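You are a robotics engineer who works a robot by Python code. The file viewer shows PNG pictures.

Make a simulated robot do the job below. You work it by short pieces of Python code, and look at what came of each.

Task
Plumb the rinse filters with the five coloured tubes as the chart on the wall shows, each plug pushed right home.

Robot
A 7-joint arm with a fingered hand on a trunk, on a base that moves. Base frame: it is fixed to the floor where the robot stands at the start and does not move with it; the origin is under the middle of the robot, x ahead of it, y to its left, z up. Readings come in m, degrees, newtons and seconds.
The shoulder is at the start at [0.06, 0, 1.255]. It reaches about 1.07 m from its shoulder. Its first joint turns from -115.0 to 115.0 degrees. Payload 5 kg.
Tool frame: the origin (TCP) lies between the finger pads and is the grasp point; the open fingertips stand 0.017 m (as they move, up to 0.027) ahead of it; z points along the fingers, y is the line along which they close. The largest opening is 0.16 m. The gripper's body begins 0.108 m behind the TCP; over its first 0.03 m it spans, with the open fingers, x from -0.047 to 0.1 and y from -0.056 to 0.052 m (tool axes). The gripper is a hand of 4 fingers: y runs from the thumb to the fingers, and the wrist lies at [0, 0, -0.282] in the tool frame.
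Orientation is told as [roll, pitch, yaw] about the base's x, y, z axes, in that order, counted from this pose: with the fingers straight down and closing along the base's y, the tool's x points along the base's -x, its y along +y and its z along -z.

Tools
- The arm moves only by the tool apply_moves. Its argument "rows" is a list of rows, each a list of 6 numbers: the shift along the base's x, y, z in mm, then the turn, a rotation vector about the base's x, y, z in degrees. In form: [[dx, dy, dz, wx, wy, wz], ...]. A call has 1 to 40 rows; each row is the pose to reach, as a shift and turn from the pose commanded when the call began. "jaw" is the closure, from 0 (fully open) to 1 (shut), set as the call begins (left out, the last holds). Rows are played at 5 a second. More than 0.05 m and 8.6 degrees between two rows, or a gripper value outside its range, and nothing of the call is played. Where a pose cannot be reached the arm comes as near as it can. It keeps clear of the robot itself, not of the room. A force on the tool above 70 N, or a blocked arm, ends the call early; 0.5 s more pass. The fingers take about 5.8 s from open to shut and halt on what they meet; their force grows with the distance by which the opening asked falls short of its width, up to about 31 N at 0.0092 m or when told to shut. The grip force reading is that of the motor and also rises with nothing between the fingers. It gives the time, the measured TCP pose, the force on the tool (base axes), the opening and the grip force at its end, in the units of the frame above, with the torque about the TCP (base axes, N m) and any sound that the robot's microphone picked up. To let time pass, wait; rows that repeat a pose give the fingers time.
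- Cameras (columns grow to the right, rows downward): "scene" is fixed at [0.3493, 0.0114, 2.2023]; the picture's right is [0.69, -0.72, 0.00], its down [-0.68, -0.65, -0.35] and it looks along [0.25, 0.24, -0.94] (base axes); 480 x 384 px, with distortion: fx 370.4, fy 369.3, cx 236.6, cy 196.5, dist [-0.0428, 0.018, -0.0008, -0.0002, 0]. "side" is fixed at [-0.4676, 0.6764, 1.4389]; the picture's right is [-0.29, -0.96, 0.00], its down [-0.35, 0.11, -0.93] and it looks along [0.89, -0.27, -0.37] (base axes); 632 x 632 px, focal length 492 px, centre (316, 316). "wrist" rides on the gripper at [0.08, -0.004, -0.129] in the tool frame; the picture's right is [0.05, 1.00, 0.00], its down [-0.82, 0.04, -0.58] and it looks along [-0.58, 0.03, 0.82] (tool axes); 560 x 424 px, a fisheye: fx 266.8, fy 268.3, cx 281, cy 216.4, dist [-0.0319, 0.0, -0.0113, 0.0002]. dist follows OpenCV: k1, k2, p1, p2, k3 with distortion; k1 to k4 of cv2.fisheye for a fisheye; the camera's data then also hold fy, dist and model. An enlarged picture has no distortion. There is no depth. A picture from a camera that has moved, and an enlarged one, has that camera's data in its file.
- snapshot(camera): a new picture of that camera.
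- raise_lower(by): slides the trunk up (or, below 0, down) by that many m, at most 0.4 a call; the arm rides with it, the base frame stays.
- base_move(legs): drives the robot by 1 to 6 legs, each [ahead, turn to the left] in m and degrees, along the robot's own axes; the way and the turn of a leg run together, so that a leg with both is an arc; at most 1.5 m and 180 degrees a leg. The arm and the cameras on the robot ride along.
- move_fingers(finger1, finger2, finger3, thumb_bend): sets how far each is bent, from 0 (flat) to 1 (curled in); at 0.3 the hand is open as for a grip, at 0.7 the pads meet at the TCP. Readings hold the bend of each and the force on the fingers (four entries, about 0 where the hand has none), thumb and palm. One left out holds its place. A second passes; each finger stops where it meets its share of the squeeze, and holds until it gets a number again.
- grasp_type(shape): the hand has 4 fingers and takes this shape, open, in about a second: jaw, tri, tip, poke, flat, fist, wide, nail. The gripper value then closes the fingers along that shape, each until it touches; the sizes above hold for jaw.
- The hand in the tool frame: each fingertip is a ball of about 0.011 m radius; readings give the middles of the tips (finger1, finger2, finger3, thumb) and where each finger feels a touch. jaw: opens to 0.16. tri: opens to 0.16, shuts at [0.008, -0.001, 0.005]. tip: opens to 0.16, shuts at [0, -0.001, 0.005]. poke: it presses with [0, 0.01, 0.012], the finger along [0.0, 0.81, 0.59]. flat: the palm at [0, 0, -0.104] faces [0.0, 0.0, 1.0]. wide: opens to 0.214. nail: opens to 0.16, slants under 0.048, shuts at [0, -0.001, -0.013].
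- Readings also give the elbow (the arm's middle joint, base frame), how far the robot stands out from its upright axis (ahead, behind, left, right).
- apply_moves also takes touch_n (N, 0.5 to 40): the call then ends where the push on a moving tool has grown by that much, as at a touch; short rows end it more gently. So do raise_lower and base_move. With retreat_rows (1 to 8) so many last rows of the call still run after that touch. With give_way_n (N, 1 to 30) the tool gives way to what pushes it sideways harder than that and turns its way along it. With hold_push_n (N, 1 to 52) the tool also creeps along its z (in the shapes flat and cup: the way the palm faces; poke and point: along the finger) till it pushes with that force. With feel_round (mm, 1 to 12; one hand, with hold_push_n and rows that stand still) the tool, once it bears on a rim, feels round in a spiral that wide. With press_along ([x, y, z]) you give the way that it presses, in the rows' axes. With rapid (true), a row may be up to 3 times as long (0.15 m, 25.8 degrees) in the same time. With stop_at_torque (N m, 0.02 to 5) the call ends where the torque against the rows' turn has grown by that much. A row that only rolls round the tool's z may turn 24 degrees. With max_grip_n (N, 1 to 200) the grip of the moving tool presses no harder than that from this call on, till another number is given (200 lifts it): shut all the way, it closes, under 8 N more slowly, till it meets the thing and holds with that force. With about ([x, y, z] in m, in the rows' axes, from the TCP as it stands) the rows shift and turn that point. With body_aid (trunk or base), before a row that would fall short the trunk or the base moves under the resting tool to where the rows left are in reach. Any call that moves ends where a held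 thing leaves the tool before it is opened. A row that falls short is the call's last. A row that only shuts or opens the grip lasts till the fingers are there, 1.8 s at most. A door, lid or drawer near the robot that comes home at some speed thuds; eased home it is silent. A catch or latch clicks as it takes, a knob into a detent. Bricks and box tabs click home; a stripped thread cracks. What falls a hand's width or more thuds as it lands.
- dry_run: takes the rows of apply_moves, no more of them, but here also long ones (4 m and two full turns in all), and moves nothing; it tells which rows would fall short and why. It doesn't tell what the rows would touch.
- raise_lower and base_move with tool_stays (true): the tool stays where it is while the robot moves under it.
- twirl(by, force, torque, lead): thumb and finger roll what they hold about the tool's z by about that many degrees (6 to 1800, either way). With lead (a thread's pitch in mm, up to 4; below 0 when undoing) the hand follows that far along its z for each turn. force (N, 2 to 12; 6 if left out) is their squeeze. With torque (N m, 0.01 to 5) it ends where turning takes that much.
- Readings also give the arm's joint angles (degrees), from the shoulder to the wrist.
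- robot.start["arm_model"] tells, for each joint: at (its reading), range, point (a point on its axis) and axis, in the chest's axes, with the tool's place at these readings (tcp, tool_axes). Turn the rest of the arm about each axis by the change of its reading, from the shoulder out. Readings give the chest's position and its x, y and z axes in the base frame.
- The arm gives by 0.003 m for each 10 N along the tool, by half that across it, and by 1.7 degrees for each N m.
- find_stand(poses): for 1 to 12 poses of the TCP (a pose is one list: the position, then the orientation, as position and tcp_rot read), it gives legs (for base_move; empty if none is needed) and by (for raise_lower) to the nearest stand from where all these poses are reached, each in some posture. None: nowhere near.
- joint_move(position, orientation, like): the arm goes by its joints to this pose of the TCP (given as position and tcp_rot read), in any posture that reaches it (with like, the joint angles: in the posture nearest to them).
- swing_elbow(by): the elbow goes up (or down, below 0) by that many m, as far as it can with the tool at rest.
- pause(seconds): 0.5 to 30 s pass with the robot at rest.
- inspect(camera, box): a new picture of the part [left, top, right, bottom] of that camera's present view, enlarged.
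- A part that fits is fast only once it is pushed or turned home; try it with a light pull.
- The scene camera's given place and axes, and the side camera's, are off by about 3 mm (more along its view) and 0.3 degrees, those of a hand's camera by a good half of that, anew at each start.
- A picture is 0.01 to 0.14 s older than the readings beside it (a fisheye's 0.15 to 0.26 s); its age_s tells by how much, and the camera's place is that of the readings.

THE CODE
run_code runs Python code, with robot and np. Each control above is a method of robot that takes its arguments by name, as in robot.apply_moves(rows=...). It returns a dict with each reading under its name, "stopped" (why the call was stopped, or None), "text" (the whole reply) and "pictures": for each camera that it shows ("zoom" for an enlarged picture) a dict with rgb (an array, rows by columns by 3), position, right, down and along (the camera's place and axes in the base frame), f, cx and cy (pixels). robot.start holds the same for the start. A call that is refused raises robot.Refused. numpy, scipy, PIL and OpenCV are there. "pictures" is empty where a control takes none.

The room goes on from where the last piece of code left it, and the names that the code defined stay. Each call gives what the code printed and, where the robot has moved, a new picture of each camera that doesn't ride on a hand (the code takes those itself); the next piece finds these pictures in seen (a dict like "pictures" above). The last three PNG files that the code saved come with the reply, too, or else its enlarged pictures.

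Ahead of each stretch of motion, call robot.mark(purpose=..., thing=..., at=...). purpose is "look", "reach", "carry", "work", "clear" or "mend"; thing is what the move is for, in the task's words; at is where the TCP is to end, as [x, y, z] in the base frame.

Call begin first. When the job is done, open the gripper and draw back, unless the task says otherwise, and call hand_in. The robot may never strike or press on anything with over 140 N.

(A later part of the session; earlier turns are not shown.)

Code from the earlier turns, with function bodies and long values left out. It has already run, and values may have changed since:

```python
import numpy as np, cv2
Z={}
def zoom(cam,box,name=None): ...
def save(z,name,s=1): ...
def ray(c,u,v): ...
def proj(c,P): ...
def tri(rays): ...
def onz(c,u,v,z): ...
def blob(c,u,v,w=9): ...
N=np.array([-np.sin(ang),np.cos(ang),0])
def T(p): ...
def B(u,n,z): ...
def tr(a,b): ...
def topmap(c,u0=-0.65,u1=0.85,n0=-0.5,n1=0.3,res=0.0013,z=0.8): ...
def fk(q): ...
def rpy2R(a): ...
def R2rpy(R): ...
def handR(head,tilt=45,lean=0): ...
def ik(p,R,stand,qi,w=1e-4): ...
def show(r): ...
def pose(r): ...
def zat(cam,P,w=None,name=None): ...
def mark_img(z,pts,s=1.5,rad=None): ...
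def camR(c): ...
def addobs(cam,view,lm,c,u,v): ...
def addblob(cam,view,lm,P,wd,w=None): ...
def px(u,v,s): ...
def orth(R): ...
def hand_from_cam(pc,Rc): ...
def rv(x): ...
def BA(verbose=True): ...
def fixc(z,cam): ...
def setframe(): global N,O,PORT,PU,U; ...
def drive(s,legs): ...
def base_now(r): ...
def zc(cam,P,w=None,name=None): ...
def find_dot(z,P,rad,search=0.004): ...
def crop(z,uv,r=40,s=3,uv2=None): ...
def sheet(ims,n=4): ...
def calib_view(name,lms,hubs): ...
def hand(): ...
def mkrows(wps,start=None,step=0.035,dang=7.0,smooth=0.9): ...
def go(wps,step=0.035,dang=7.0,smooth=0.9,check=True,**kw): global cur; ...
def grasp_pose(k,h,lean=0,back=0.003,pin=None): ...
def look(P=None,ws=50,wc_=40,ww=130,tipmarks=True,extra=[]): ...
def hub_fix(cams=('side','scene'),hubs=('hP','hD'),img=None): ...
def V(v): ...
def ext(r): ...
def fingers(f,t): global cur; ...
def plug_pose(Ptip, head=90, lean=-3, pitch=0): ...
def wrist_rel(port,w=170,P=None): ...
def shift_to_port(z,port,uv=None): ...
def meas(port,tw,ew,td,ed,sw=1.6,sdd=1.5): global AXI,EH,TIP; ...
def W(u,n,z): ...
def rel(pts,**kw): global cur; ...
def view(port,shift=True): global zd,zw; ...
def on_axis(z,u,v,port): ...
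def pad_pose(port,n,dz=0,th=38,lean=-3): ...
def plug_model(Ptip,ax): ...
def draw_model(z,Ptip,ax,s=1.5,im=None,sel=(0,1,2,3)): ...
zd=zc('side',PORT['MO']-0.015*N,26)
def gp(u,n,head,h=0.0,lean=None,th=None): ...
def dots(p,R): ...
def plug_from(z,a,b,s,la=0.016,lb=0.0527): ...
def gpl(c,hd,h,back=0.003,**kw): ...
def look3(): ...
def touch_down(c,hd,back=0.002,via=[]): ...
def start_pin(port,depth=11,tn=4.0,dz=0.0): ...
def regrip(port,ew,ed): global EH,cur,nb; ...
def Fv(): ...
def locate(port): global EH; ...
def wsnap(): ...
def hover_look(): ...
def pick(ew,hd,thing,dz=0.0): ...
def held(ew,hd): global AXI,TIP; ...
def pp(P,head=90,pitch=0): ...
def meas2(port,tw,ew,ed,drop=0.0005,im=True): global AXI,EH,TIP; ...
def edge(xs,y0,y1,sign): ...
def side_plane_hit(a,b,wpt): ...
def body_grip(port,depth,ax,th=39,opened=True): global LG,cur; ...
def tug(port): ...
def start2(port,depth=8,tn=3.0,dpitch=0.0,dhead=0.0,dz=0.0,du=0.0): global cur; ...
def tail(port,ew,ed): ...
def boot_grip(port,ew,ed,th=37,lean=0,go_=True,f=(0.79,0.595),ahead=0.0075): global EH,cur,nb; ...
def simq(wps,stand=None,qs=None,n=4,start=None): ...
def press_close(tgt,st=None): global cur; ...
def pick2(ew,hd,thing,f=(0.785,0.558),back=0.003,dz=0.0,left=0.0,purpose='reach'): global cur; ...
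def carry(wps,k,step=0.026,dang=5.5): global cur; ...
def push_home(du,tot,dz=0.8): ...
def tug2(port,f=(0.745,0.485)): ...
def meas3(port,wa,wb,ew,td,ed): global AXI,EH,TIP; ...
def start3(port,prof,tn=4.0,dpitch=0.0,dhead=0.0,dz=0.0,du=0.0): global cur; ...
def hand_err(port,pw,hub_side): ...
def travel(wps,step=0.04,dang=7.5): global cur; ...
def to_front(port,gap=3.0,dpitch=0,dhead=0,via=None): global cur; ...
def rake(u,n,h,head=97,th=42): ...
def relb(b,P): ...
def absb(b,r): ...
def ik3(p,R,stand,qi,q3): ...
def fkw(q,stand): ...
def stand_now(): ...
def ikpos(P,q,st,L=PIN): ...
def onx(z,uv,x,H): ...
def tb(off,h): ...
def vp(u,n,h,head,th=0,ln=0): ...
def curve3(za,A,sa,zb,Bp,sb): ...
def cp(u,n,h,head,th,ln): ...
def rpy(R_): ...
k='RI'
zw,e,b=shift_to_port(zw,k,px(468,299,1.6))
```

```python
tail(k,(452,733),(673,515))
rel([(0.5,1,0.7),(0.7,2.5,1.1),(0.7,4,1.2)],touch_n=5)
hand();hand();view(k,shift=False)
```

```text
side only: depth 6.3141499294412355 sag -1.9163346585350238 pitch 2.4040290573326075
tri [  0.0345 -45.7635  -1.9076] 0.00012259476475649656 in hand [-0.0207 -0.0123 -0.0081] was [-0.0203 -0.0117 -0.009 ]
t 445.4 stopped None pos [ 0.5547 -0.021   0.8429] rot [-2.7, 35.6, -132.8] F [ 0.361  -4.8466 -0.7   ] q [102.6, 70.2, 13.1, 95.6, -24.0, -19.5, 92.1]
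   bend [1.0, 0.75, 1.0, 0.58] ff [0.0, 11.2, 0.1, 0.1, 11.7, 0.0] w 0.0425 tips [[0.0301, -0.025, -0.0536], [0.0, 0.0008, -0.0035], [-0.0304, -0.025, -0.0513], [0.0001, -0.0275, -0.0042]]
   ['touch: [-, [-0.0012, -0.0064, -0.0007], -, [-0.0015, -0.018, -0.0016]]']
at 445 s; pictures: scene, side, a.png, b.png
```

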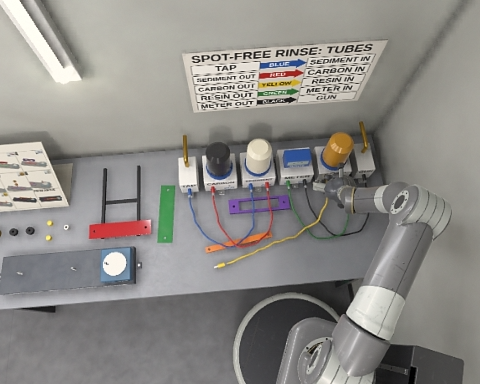

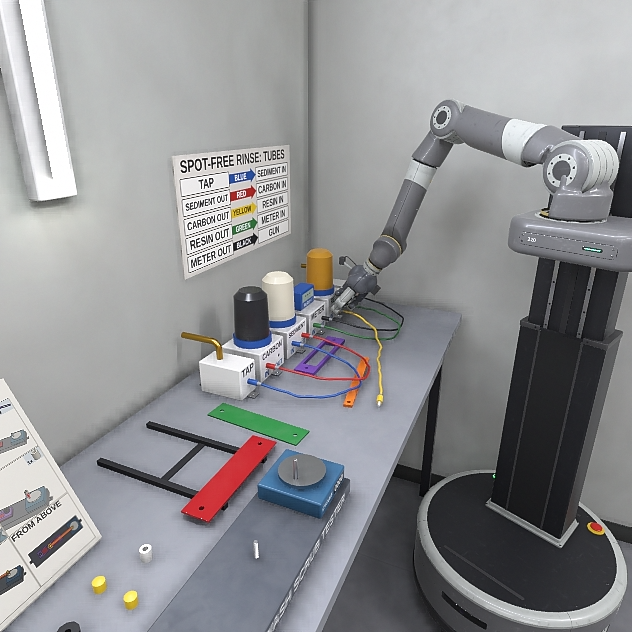

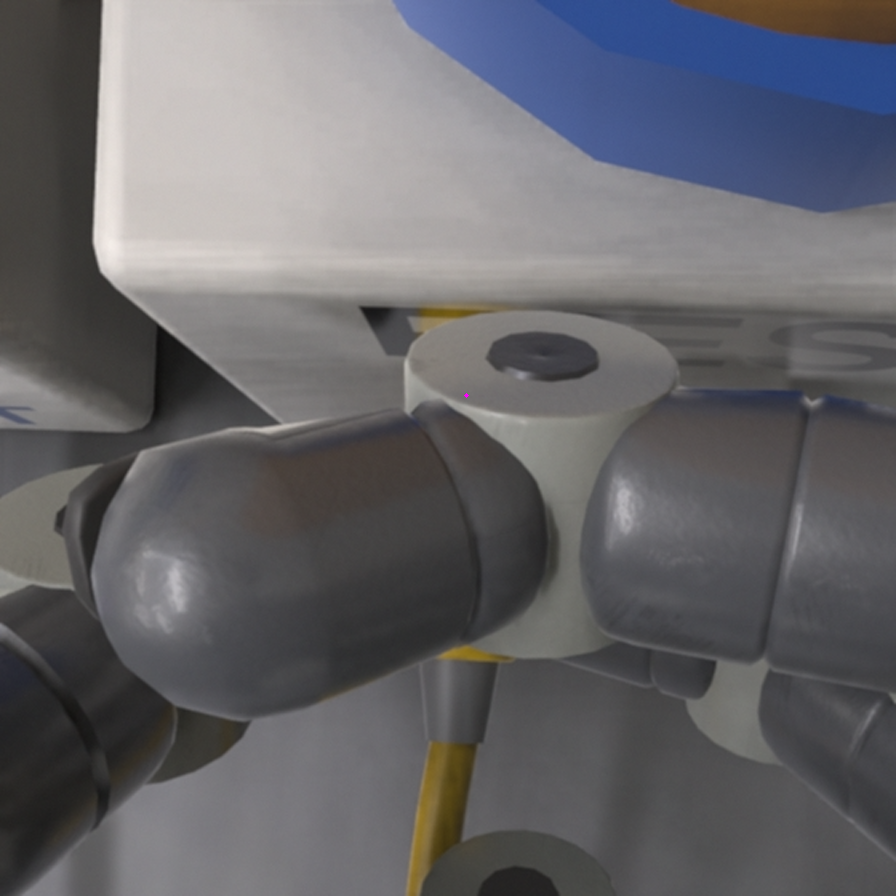

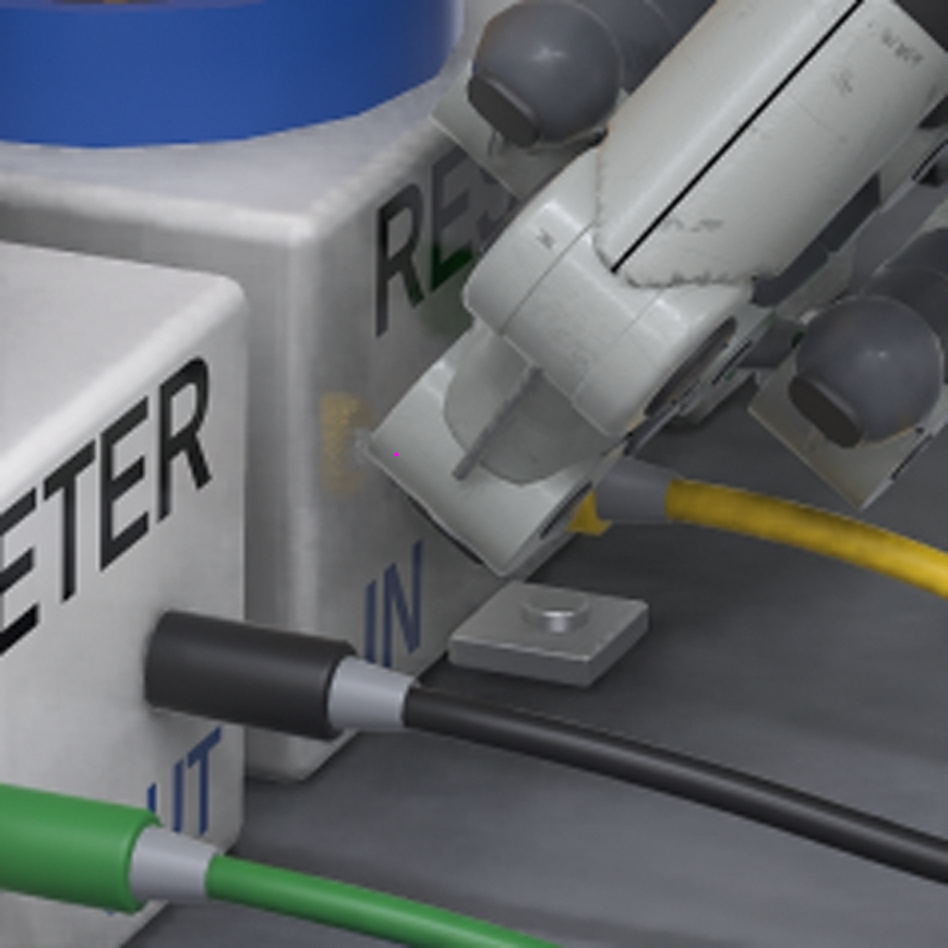

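```python
rel([(0,-2.6,0)])
fingers(0.735,0.52)
hand();hand();view(k,shift=False)
```

```text
t 446.1 stopped None pos [ 0.5549 -0.0213  0.8432] rot [-2.7, 35.7, -132.7] F [-0.6149 -0.6648 -0.5   ] q [102.6, 70.2, 13.0, 95.8, -23.9, -19.8, 92.1]
   bend [1.0, 0.75, 1.0, 0.58] ff [0.0, 10.6, 0.1, 0.0, 11.1, 0.1] w 0.0426 tips [[0.0301, -0.025, -0.0536], [0.0, 0.0008, -0.0035], [-0.0304, -0.025, -0.0513], [0.0001, -0.0275, -0.0042]]
   ['touch: [-, [-0.0013, -0.0072, -0.001], -, [-0.0022, -0.0186, -0.0012]]']
t 447.0 stopped None pos [ 0.555  -0.0209  0.8431] rot [-2.7, 35.7, -132.8] F [-0.3577 -0.0452 -0.6   ] q [102.6, 70.2, 13.0, 95.8, -23.8, -19.8, 92.1]
   bend [1.0, 0.73, 1.0, 0.45] ff [0.0, 0.0, 0.1, 0.0, 0.1, 0.0] w 0.0449 tips [[0.0301, -0.025, -0.0536], [0.0002, 0.0056, 0.0018], [-0.0304, -0.025, -0.0513], [0.0006, -0.0383, -0.003]]
   ['mean force: [-0.43, -0.3, -0.03]']
   gf 0.1
at 447 s; pictures: scene, side, a.png, b.png
```

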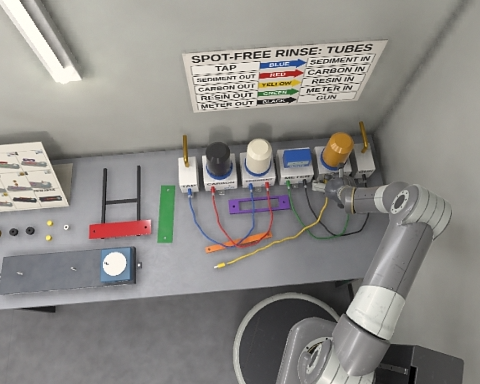

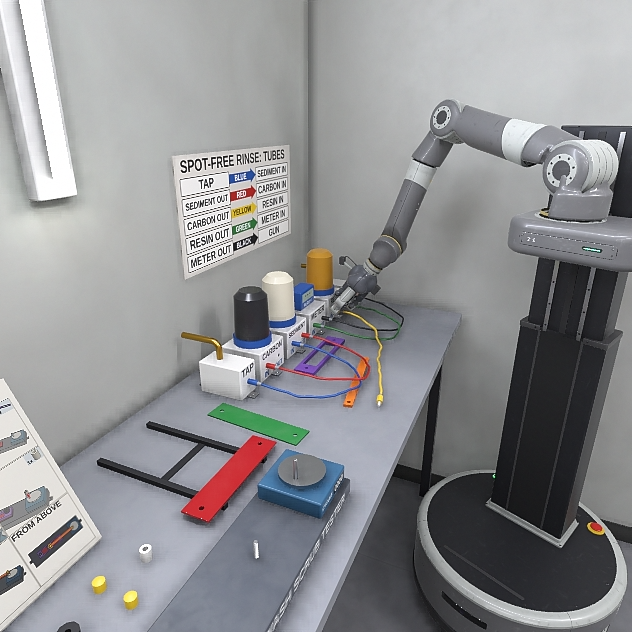

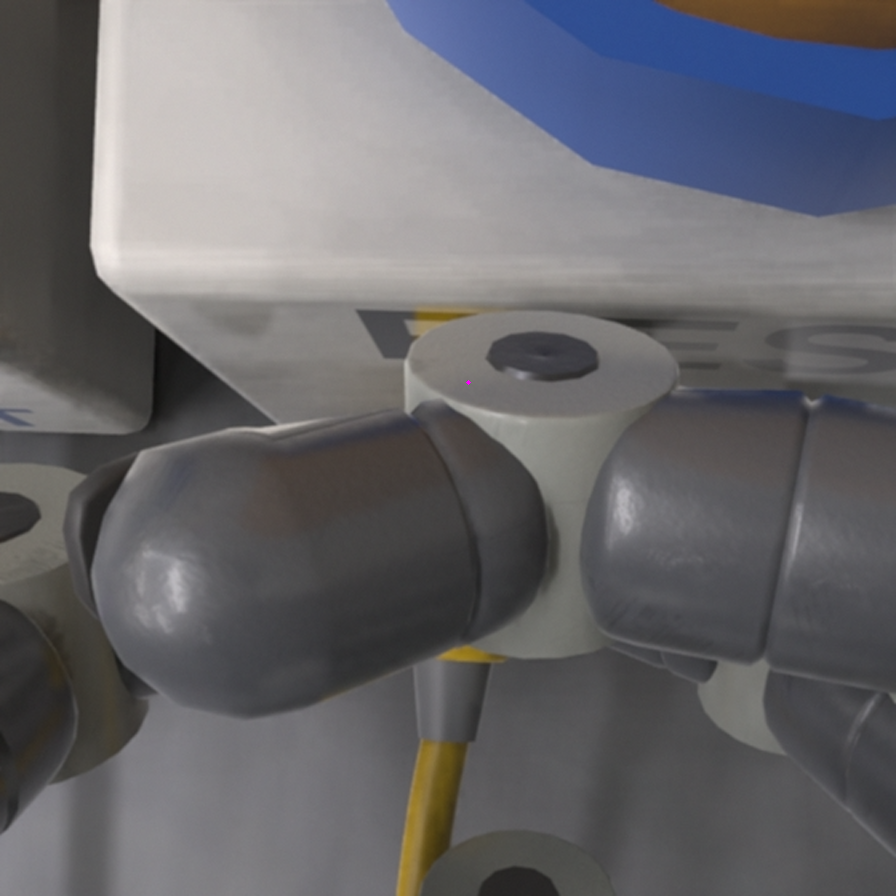

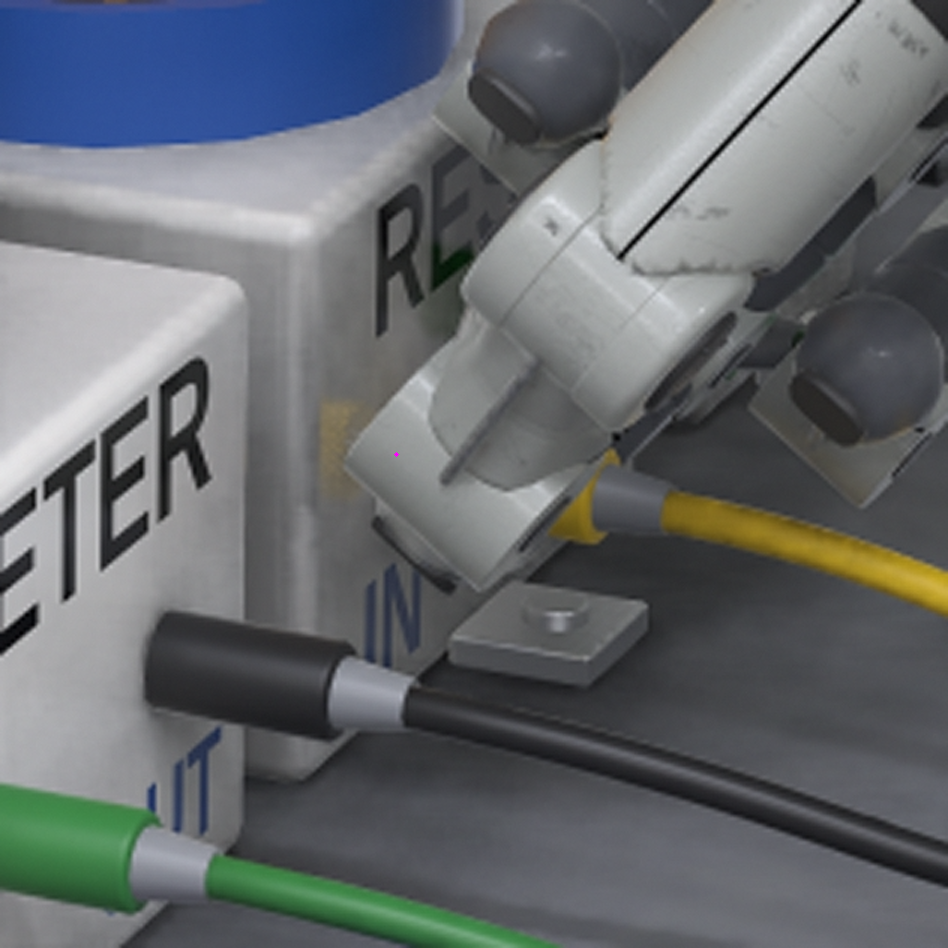

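```python
PAD=np.array([0,-0.0135,-0.0045])
boot_grip(k,(446,740),(668,510),th=33,f=(0.80,0.575),ahead=0.003)
hand();hand();view(k,shift=False)
```

```text
depth 10.71655436707105 sag -1.8605674858690469 hand err [1.3018 2.8825 0.    ] old [0.8226 1.5267 0.3666]
t 448.3 stopped None pos [ 0.5568 -0.0401  0.8364] rot [0.1, 32.6, -130.6] F [-0.3375  0.2369 -1.    ] q [99.4, 68.9, 9.5, 97.5, -21.2, -18.9, 90.8]
   bend [1.0, 0.73, 1.0, 0.45] ff [0.0, 0.1, 0.0, 0.1, 0.0, 0.1] w 0.0447 tips [[0.0301, -0.025, -0.0536], [0.0001, 0.0031, 0.0019], [-0.0304, -0.025, -0.0513], [-0.0003, -0.0371, -0.0039]]
t 449.6 stopped None pos [ 0.5562 -0.0371  0.8357] rot [0.0, 32.7, -131.0] F [3.0844 3.465  0.1   ] q [99.4, 69.1, 9.6, 97.2, -21.1, -18.9, 90.8]
   bend [1.0, 0.78, 1.0, 0.45] ff [0.0, 9.3, 0.1, 0.0, 6.4, 0.1] w 0.0413 tips [[0.0301, -0.025, -0.0536], [0.0004, -0.0049, -0.0064], [-0.0304, -0.025, -0.0513], [0.0001, -0.031, -0.0063]]
   ['mean force: [2.01, 0.01, 0.06]', 'touch: [-, [0.0031, -0.0117, -0.0051], -, [0.0021, -0.0206, -0.0055]]']
   gf 8.0
at 450 s; pictures: scene, side, a.png, b.png
```

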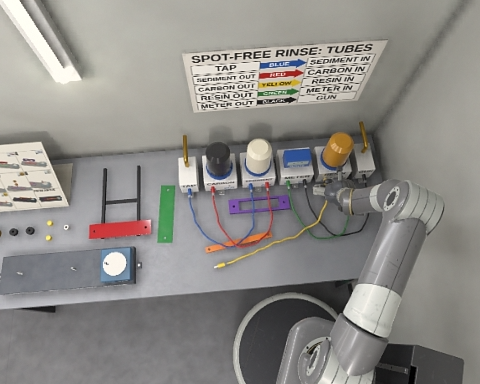

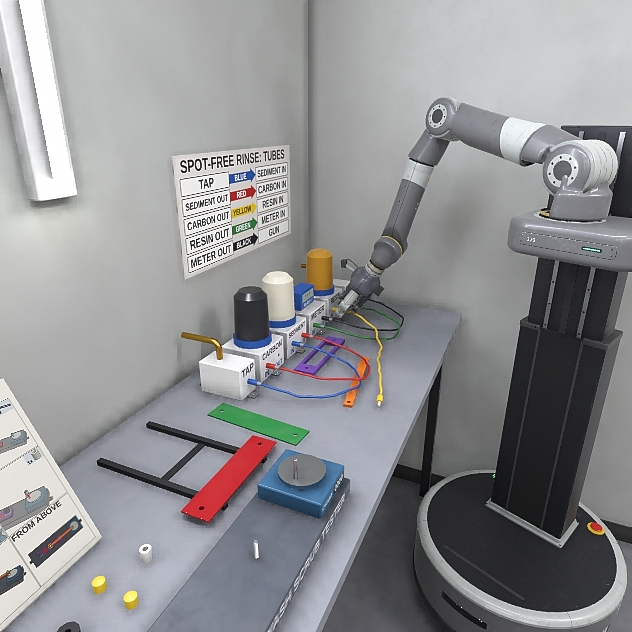

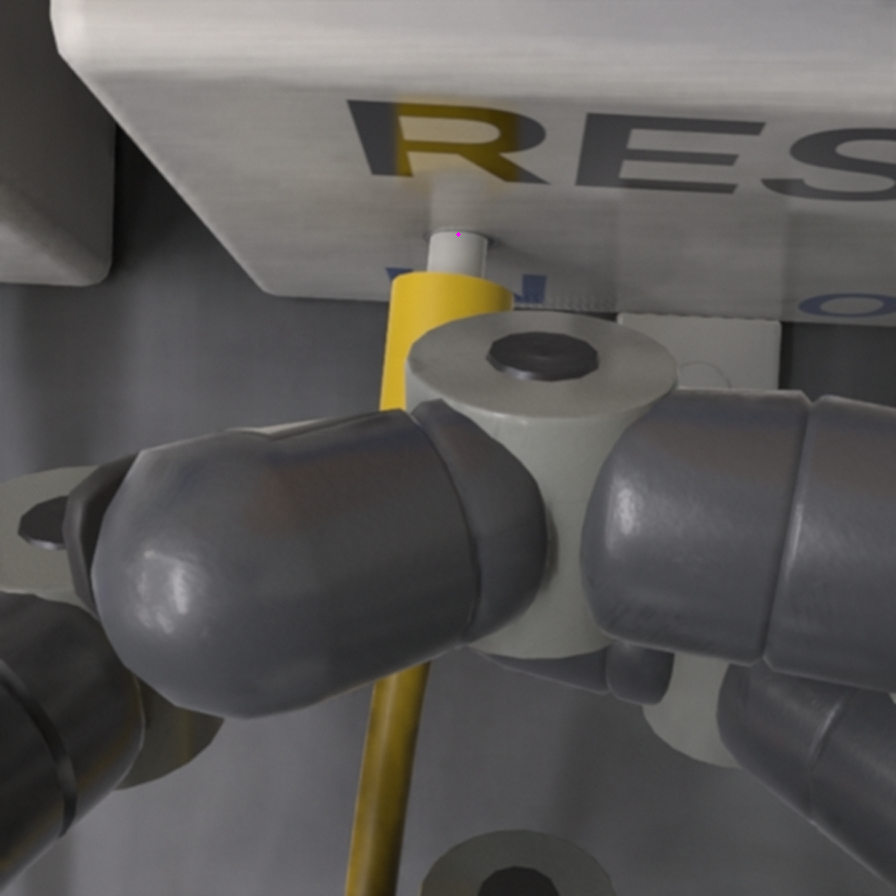

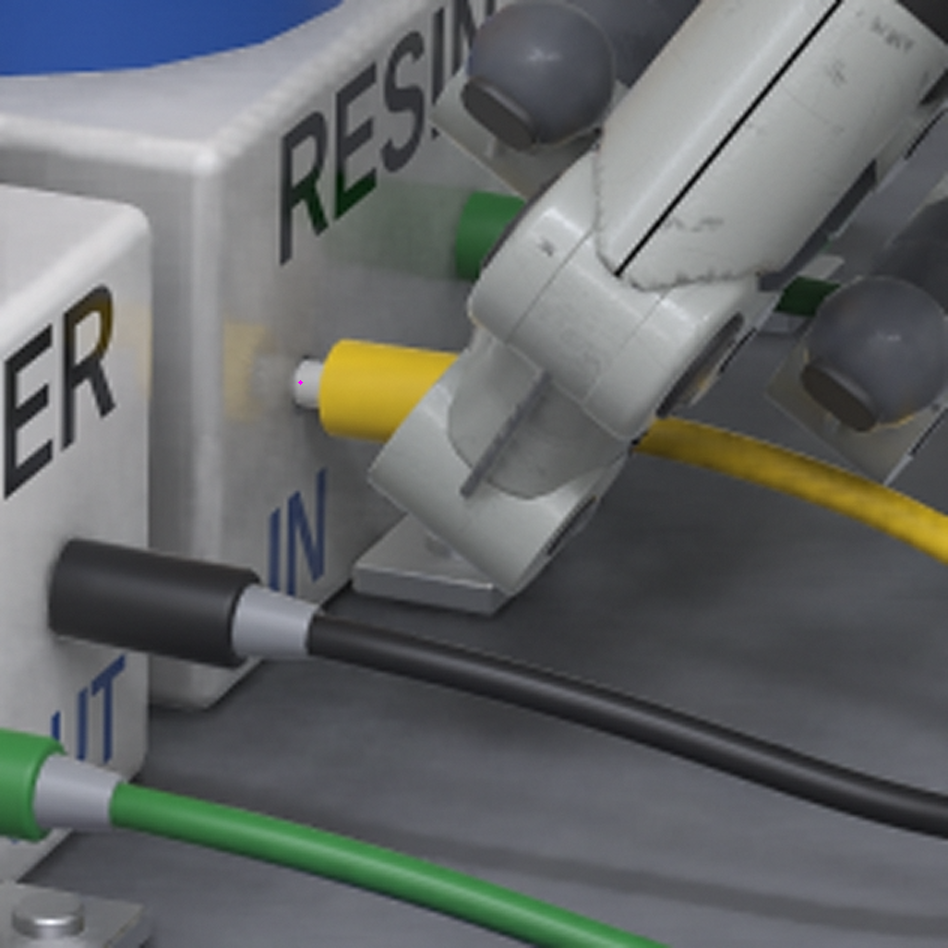

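```python
push_home(2.5,19,0.5)
```

```text
t 451.3 stopped None pos [ 0.5574 -0.0331  0.8326] rot [-0.1, 32.2, -130.4] F [  0.3339 -24.9782   0.2   ] q [100.1, 70.1, 10.8, 95.0, -23.1, -16.1, 90.2]
   bend [1.0, 0.78, 1.0, 0.44] ff [0.1, 15.8, 0.0, 0.0, 16.5, 0.0] w 0.0399 tips [[0.0301, -0.025, -0.0536], [-0.0002, -0.0045, -0.0083], [-0.0304, -0.025, -0.0513], [-0.0007, -0.0305, -0.0073]]
   ['touch: [-, [0.0035, -0.0098, -0.0083], -, [0.0042, -0.0221, -0.0063]]']
at 451 s; pictures: scene, side, a.png, b.png
```

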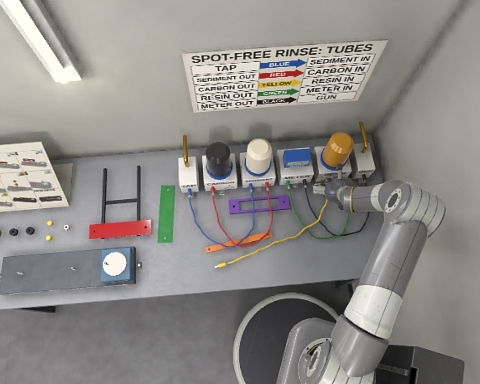

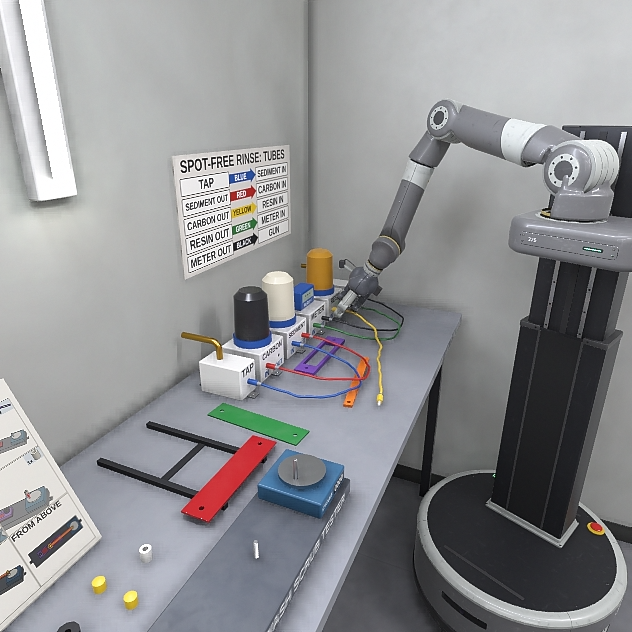

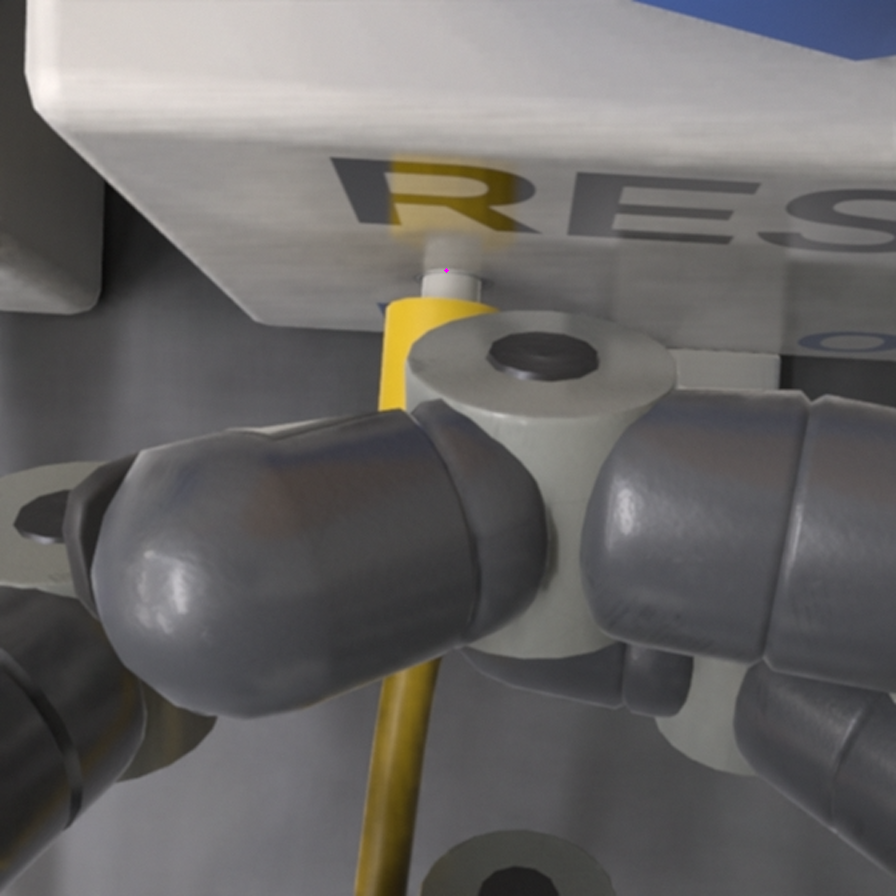

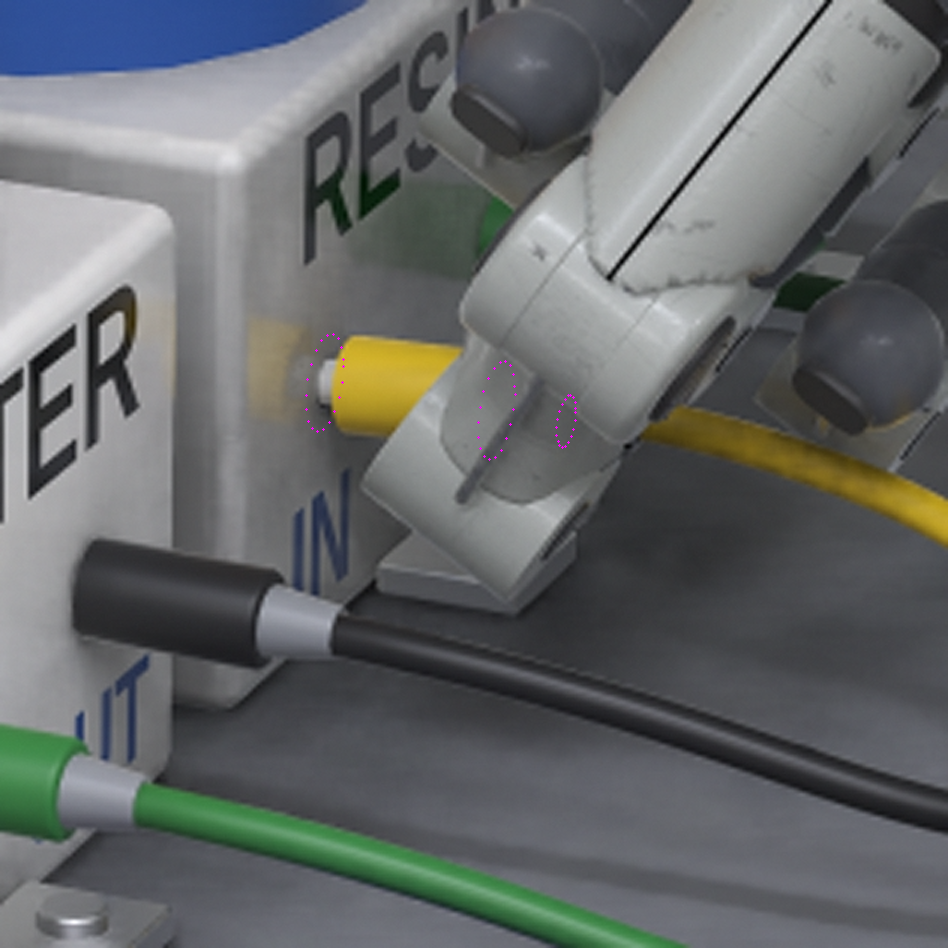

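```python
rel([(0,0.8,-0.8),(0,2,-1.2),(0,3.5,-1.2),(0,5,-1.0)],touch_n=12)
hand();hand();view(k,shift=False);save(draw_model(zd,PORT[k]+0.016*N,N,sel=(1,2,3)),'b')
```

```text
t 452.6 stopped None pos [ 0.5576 -0.0283  0.8327] rot [-0.1, 32.2, -130.4] F [  2.1872 -26.8126   0.6   ] q [100.2, 70.5, 11.1, 94.2, -23.4, -15.4, 90.0]
   bend [1.0, 0.78, 1.0, 0.56] ff [0.0, 16.6, 0.0, 0.1, 15.8, 0.1] w 0.0401 tips [[0.0301, -0.025, -0.0536], [0.0, -0.0047, -0.0077], [-0.0304, -0.025, -0.0513], [-0.0007, -0.0305, -0.0073]]
   ['touch: [-, [0.0041, -0.0103, -0.007], -, [0.0053, -0.0216, -0.0061]]', 'heard: snap']
at 453 s; pictures: scene, side, a.png, b.png
```

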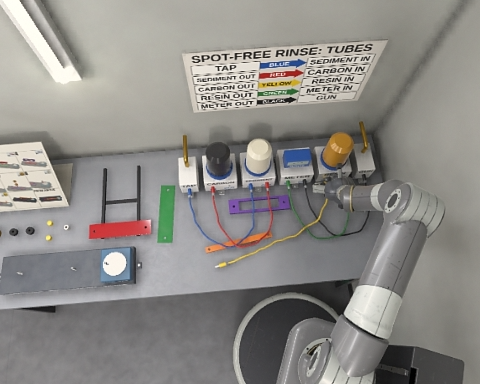

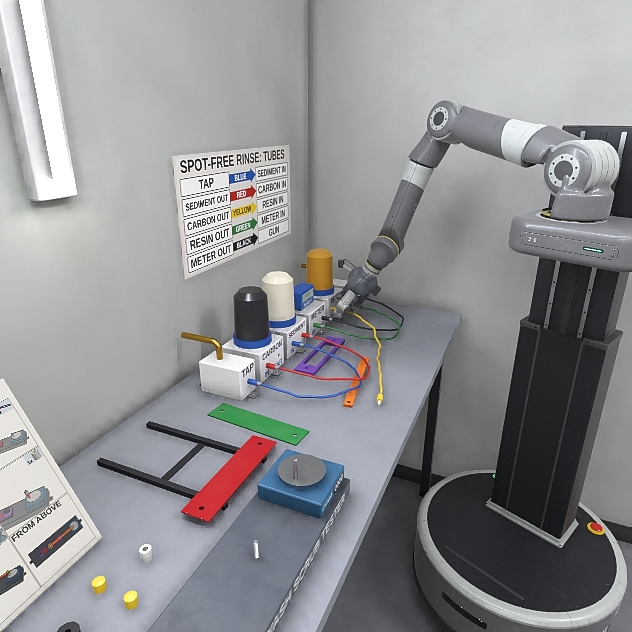

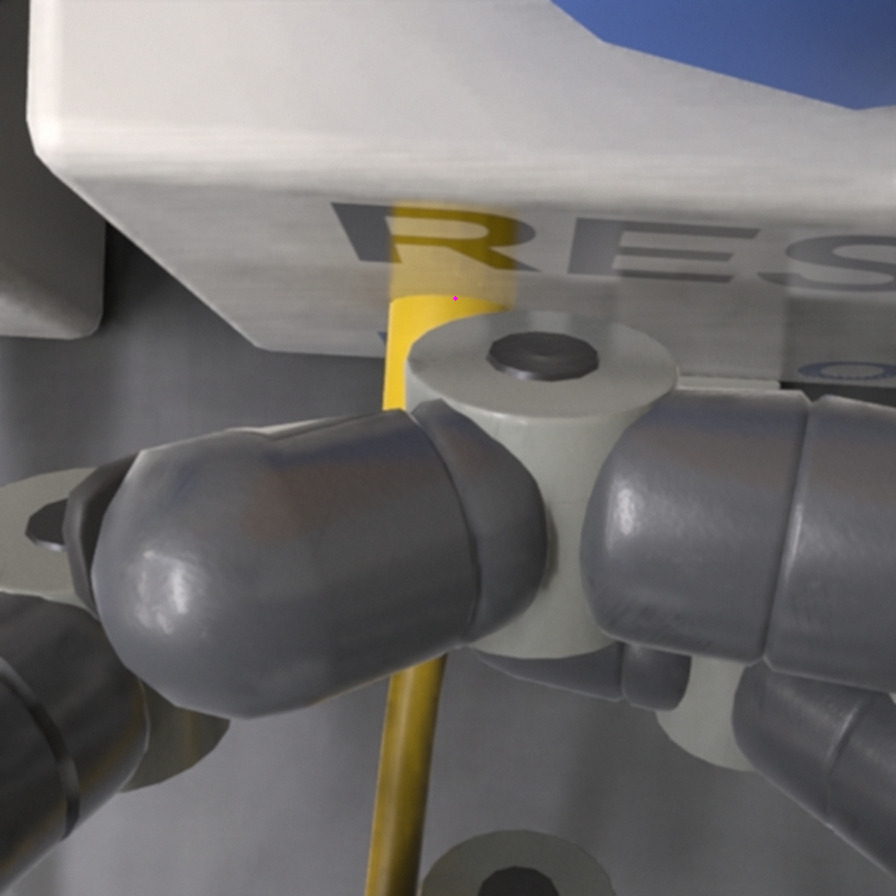

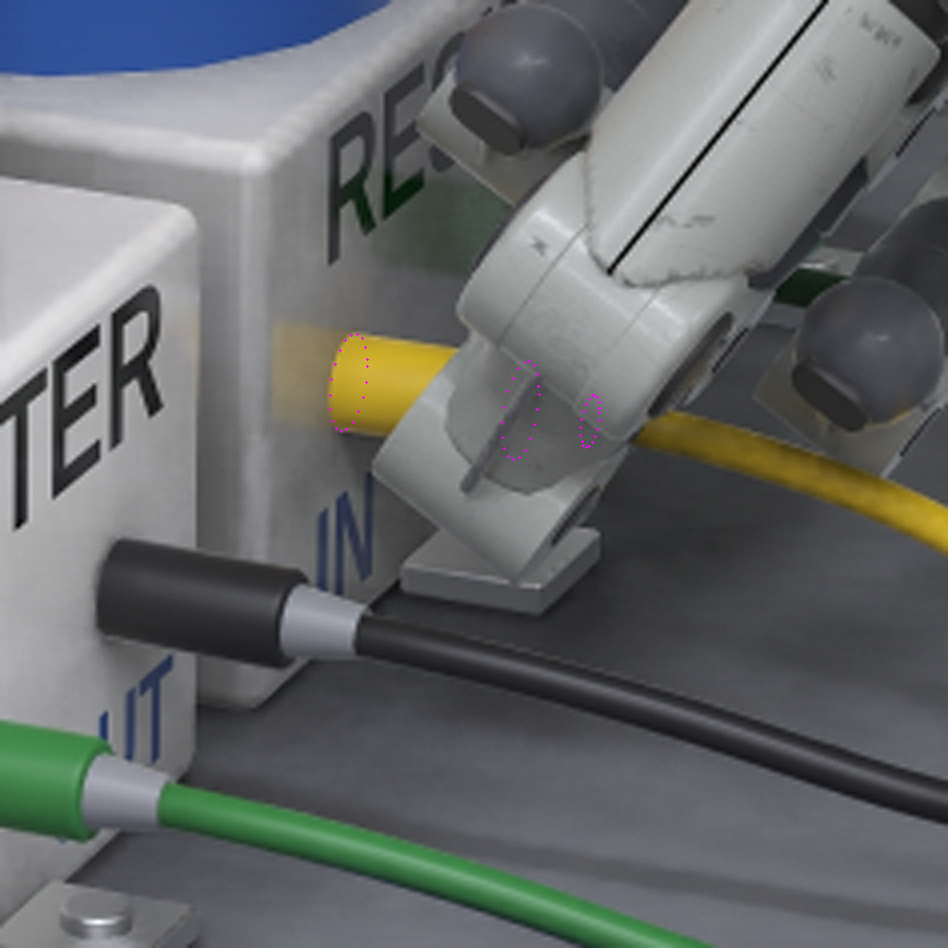

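```python
tug2(k,f=(0.75,0.495))
hand()
save(draw_model(zc('side',PORT[k]-0.012*N,26),PORT[k]+0.016*N,N,sel=(1,2,3)),'a')
save(zc('scene',B(0.3,-0.2,0.8),200,'all'),'b',2);save(zc('scene',B(0.1,-0.3,0.8),50,'ls'),'c',2)
```

```text
t 453.6 stopped None pos [ 0.5577 -0.0319  0.8356] rot [0.0, 32.8, -130.6] F [ 0.0925  5.2394 -0.7   ] q [99.9, 69.7, 10.3, 96.0, -21.6, -17.9, 90.1]
   bend [1.0, 0.77, 1.0, 0.57] ff [0.0, 7.8, 0.1, 0.0, 8.0, 0.0] w 0.0412 tips [[0.0301, -0.025, -0.0536], [-0.0002, -0.0027, -0.0058], [-0.0304, -0.025, -0.0513], [-0.0002, -0.0285, -0.0059]]
   ['touch: [-, [0.0013, -0.0118, -0.0064], -, [0.0034, -0.0198, -0.005]]']
t 454.7 stopped None pos [ 0.56   -0.0351  0.8352] rot [-0.1, 32.7, -130.7] F [ 0.569  -0.9624 -0.2   ] q [100.1, 69.5, 10.4, 96.3, -21.7, -17.8, 90.1]
   bend [1.0, 0.74, 1.0, 0.43] ff [0.0, 0.1, 0.0, 0.1, 0.0, 0.0] w 0.0471 tips [[0.0301, -0.025, -0.0536], [-0.0003, 0.0023, -0.001], [-0.0304, -0.025, -0.0513], [-0.0002, -0.0438, -0.0016]]
   ['mean force: [1.26, 0.8, 0.1]']
   gf 0.0
at 455 s; pictures: scene, side, a.png, b.png, c.png
```

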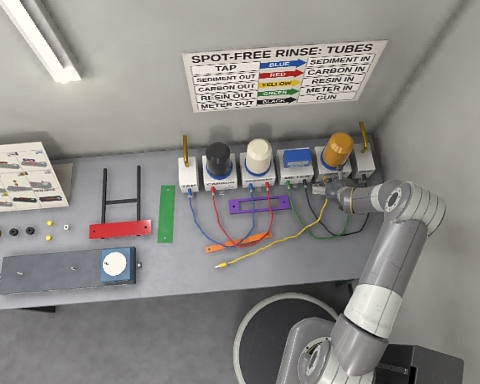

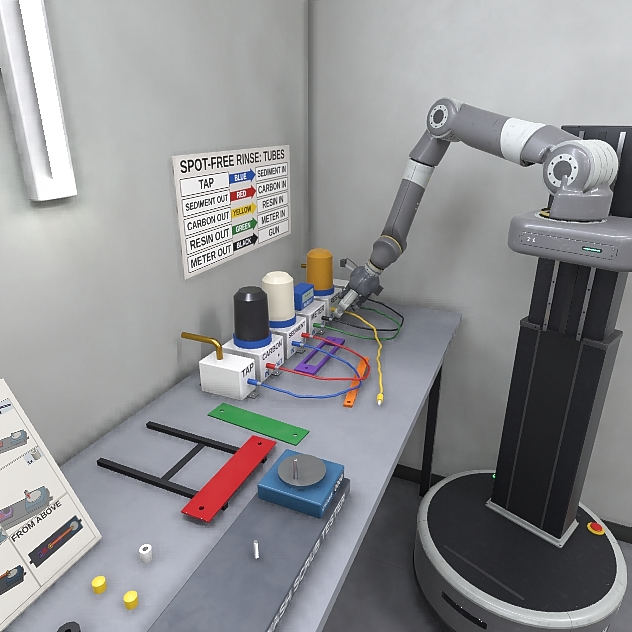

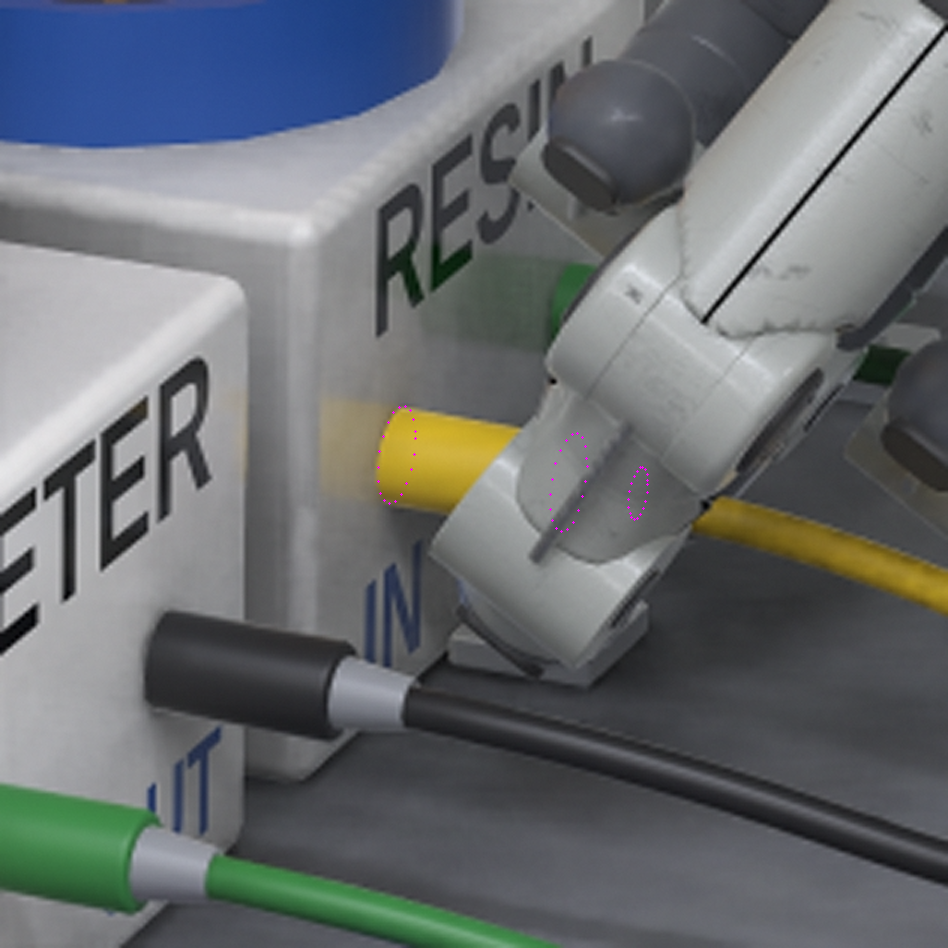

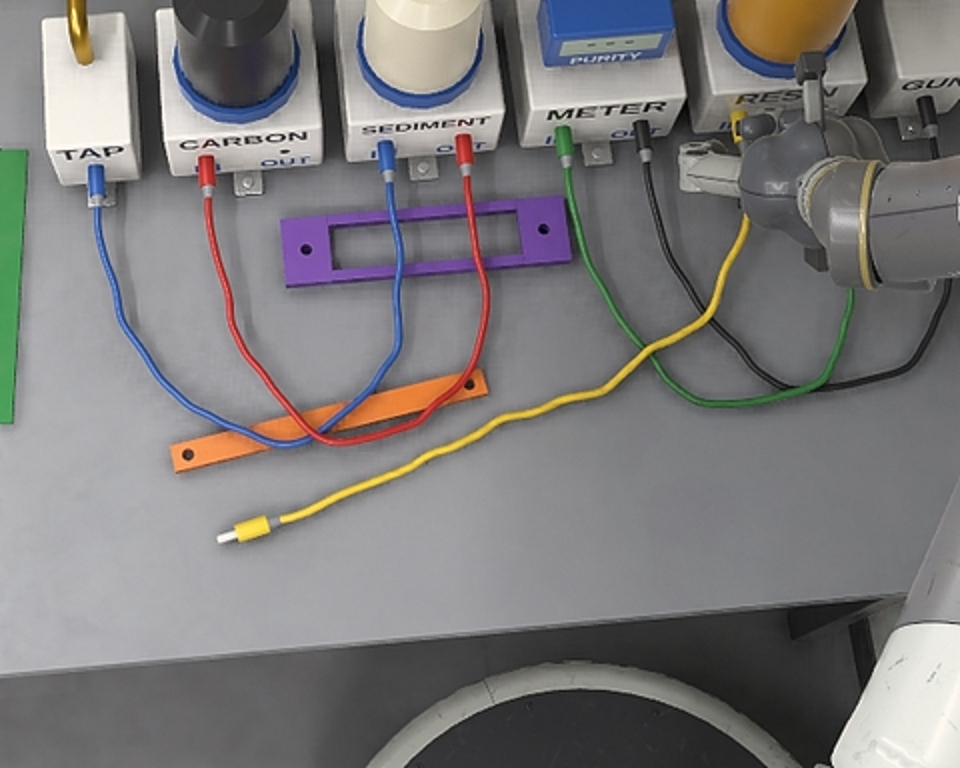

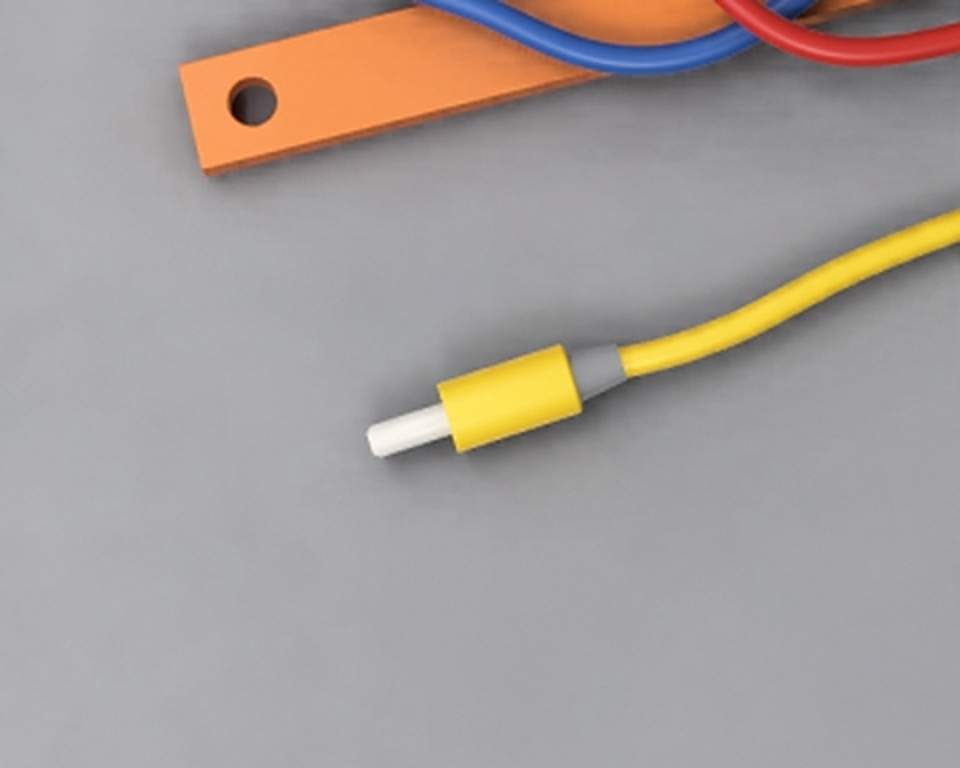

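```python
c,hd=plug_from(Z['ls'],(369,443),(622,361),2,0.0,0.0527);hd%=360
p,R=hand();k='CO'
robot.mark(purpose='reach',thing='yellow tube plug for CARBON OUT',at=gpl(c,hd,0,0.005,th=33)[0].tolist())
travel([(p+W(0.004,-0.008,0.036),R,2.2),gp(0.47,-0.12,108,0.10,th=33),gp(0.27,-0.25,160,0.09,th=33),gpl(c,hd,0.04,0.005,th=33),(*gpl(c,hd,0.018,0.005,th=33),1.5)])
```

```text
centre [ 0.1069 -0.306   0.8065] head -167.0630408223786 len err -0.00028184931685808906
19 every row is in reach
fingertips at the last pose, as now bent (base frame): [[0.491, 0.215, 0.89], [0.5, 0.238, 0.829], [0.535, 0.191, 0.857], [0.479, 0.198, 0.832]]
t 458.9 stopped None pos [ 0.1042 -0.2872  0.828 ] rot [-2.7, 33.0, -29.6] F [ 0.3982  0.6095 -1.    ] q [63.2, 67.3, 9.3, 111.3, -96.9, -28.9, 108.2]
   bend [1.0, 0.75, 1.0, 0.44] ff [0.1, 0.0, 0.0, 0.1, 0.0, 0.1] w 0.0463 tips [[0.0301, -0.025, -0.0536], [0.0005, 0.0004, -0.0007], [-0.0304, -0.025, -0.0513], [0.0002, -0.0434, -0.0021]]
at 459 s; pictures: scene, side, a.png, b.png, c.png
```

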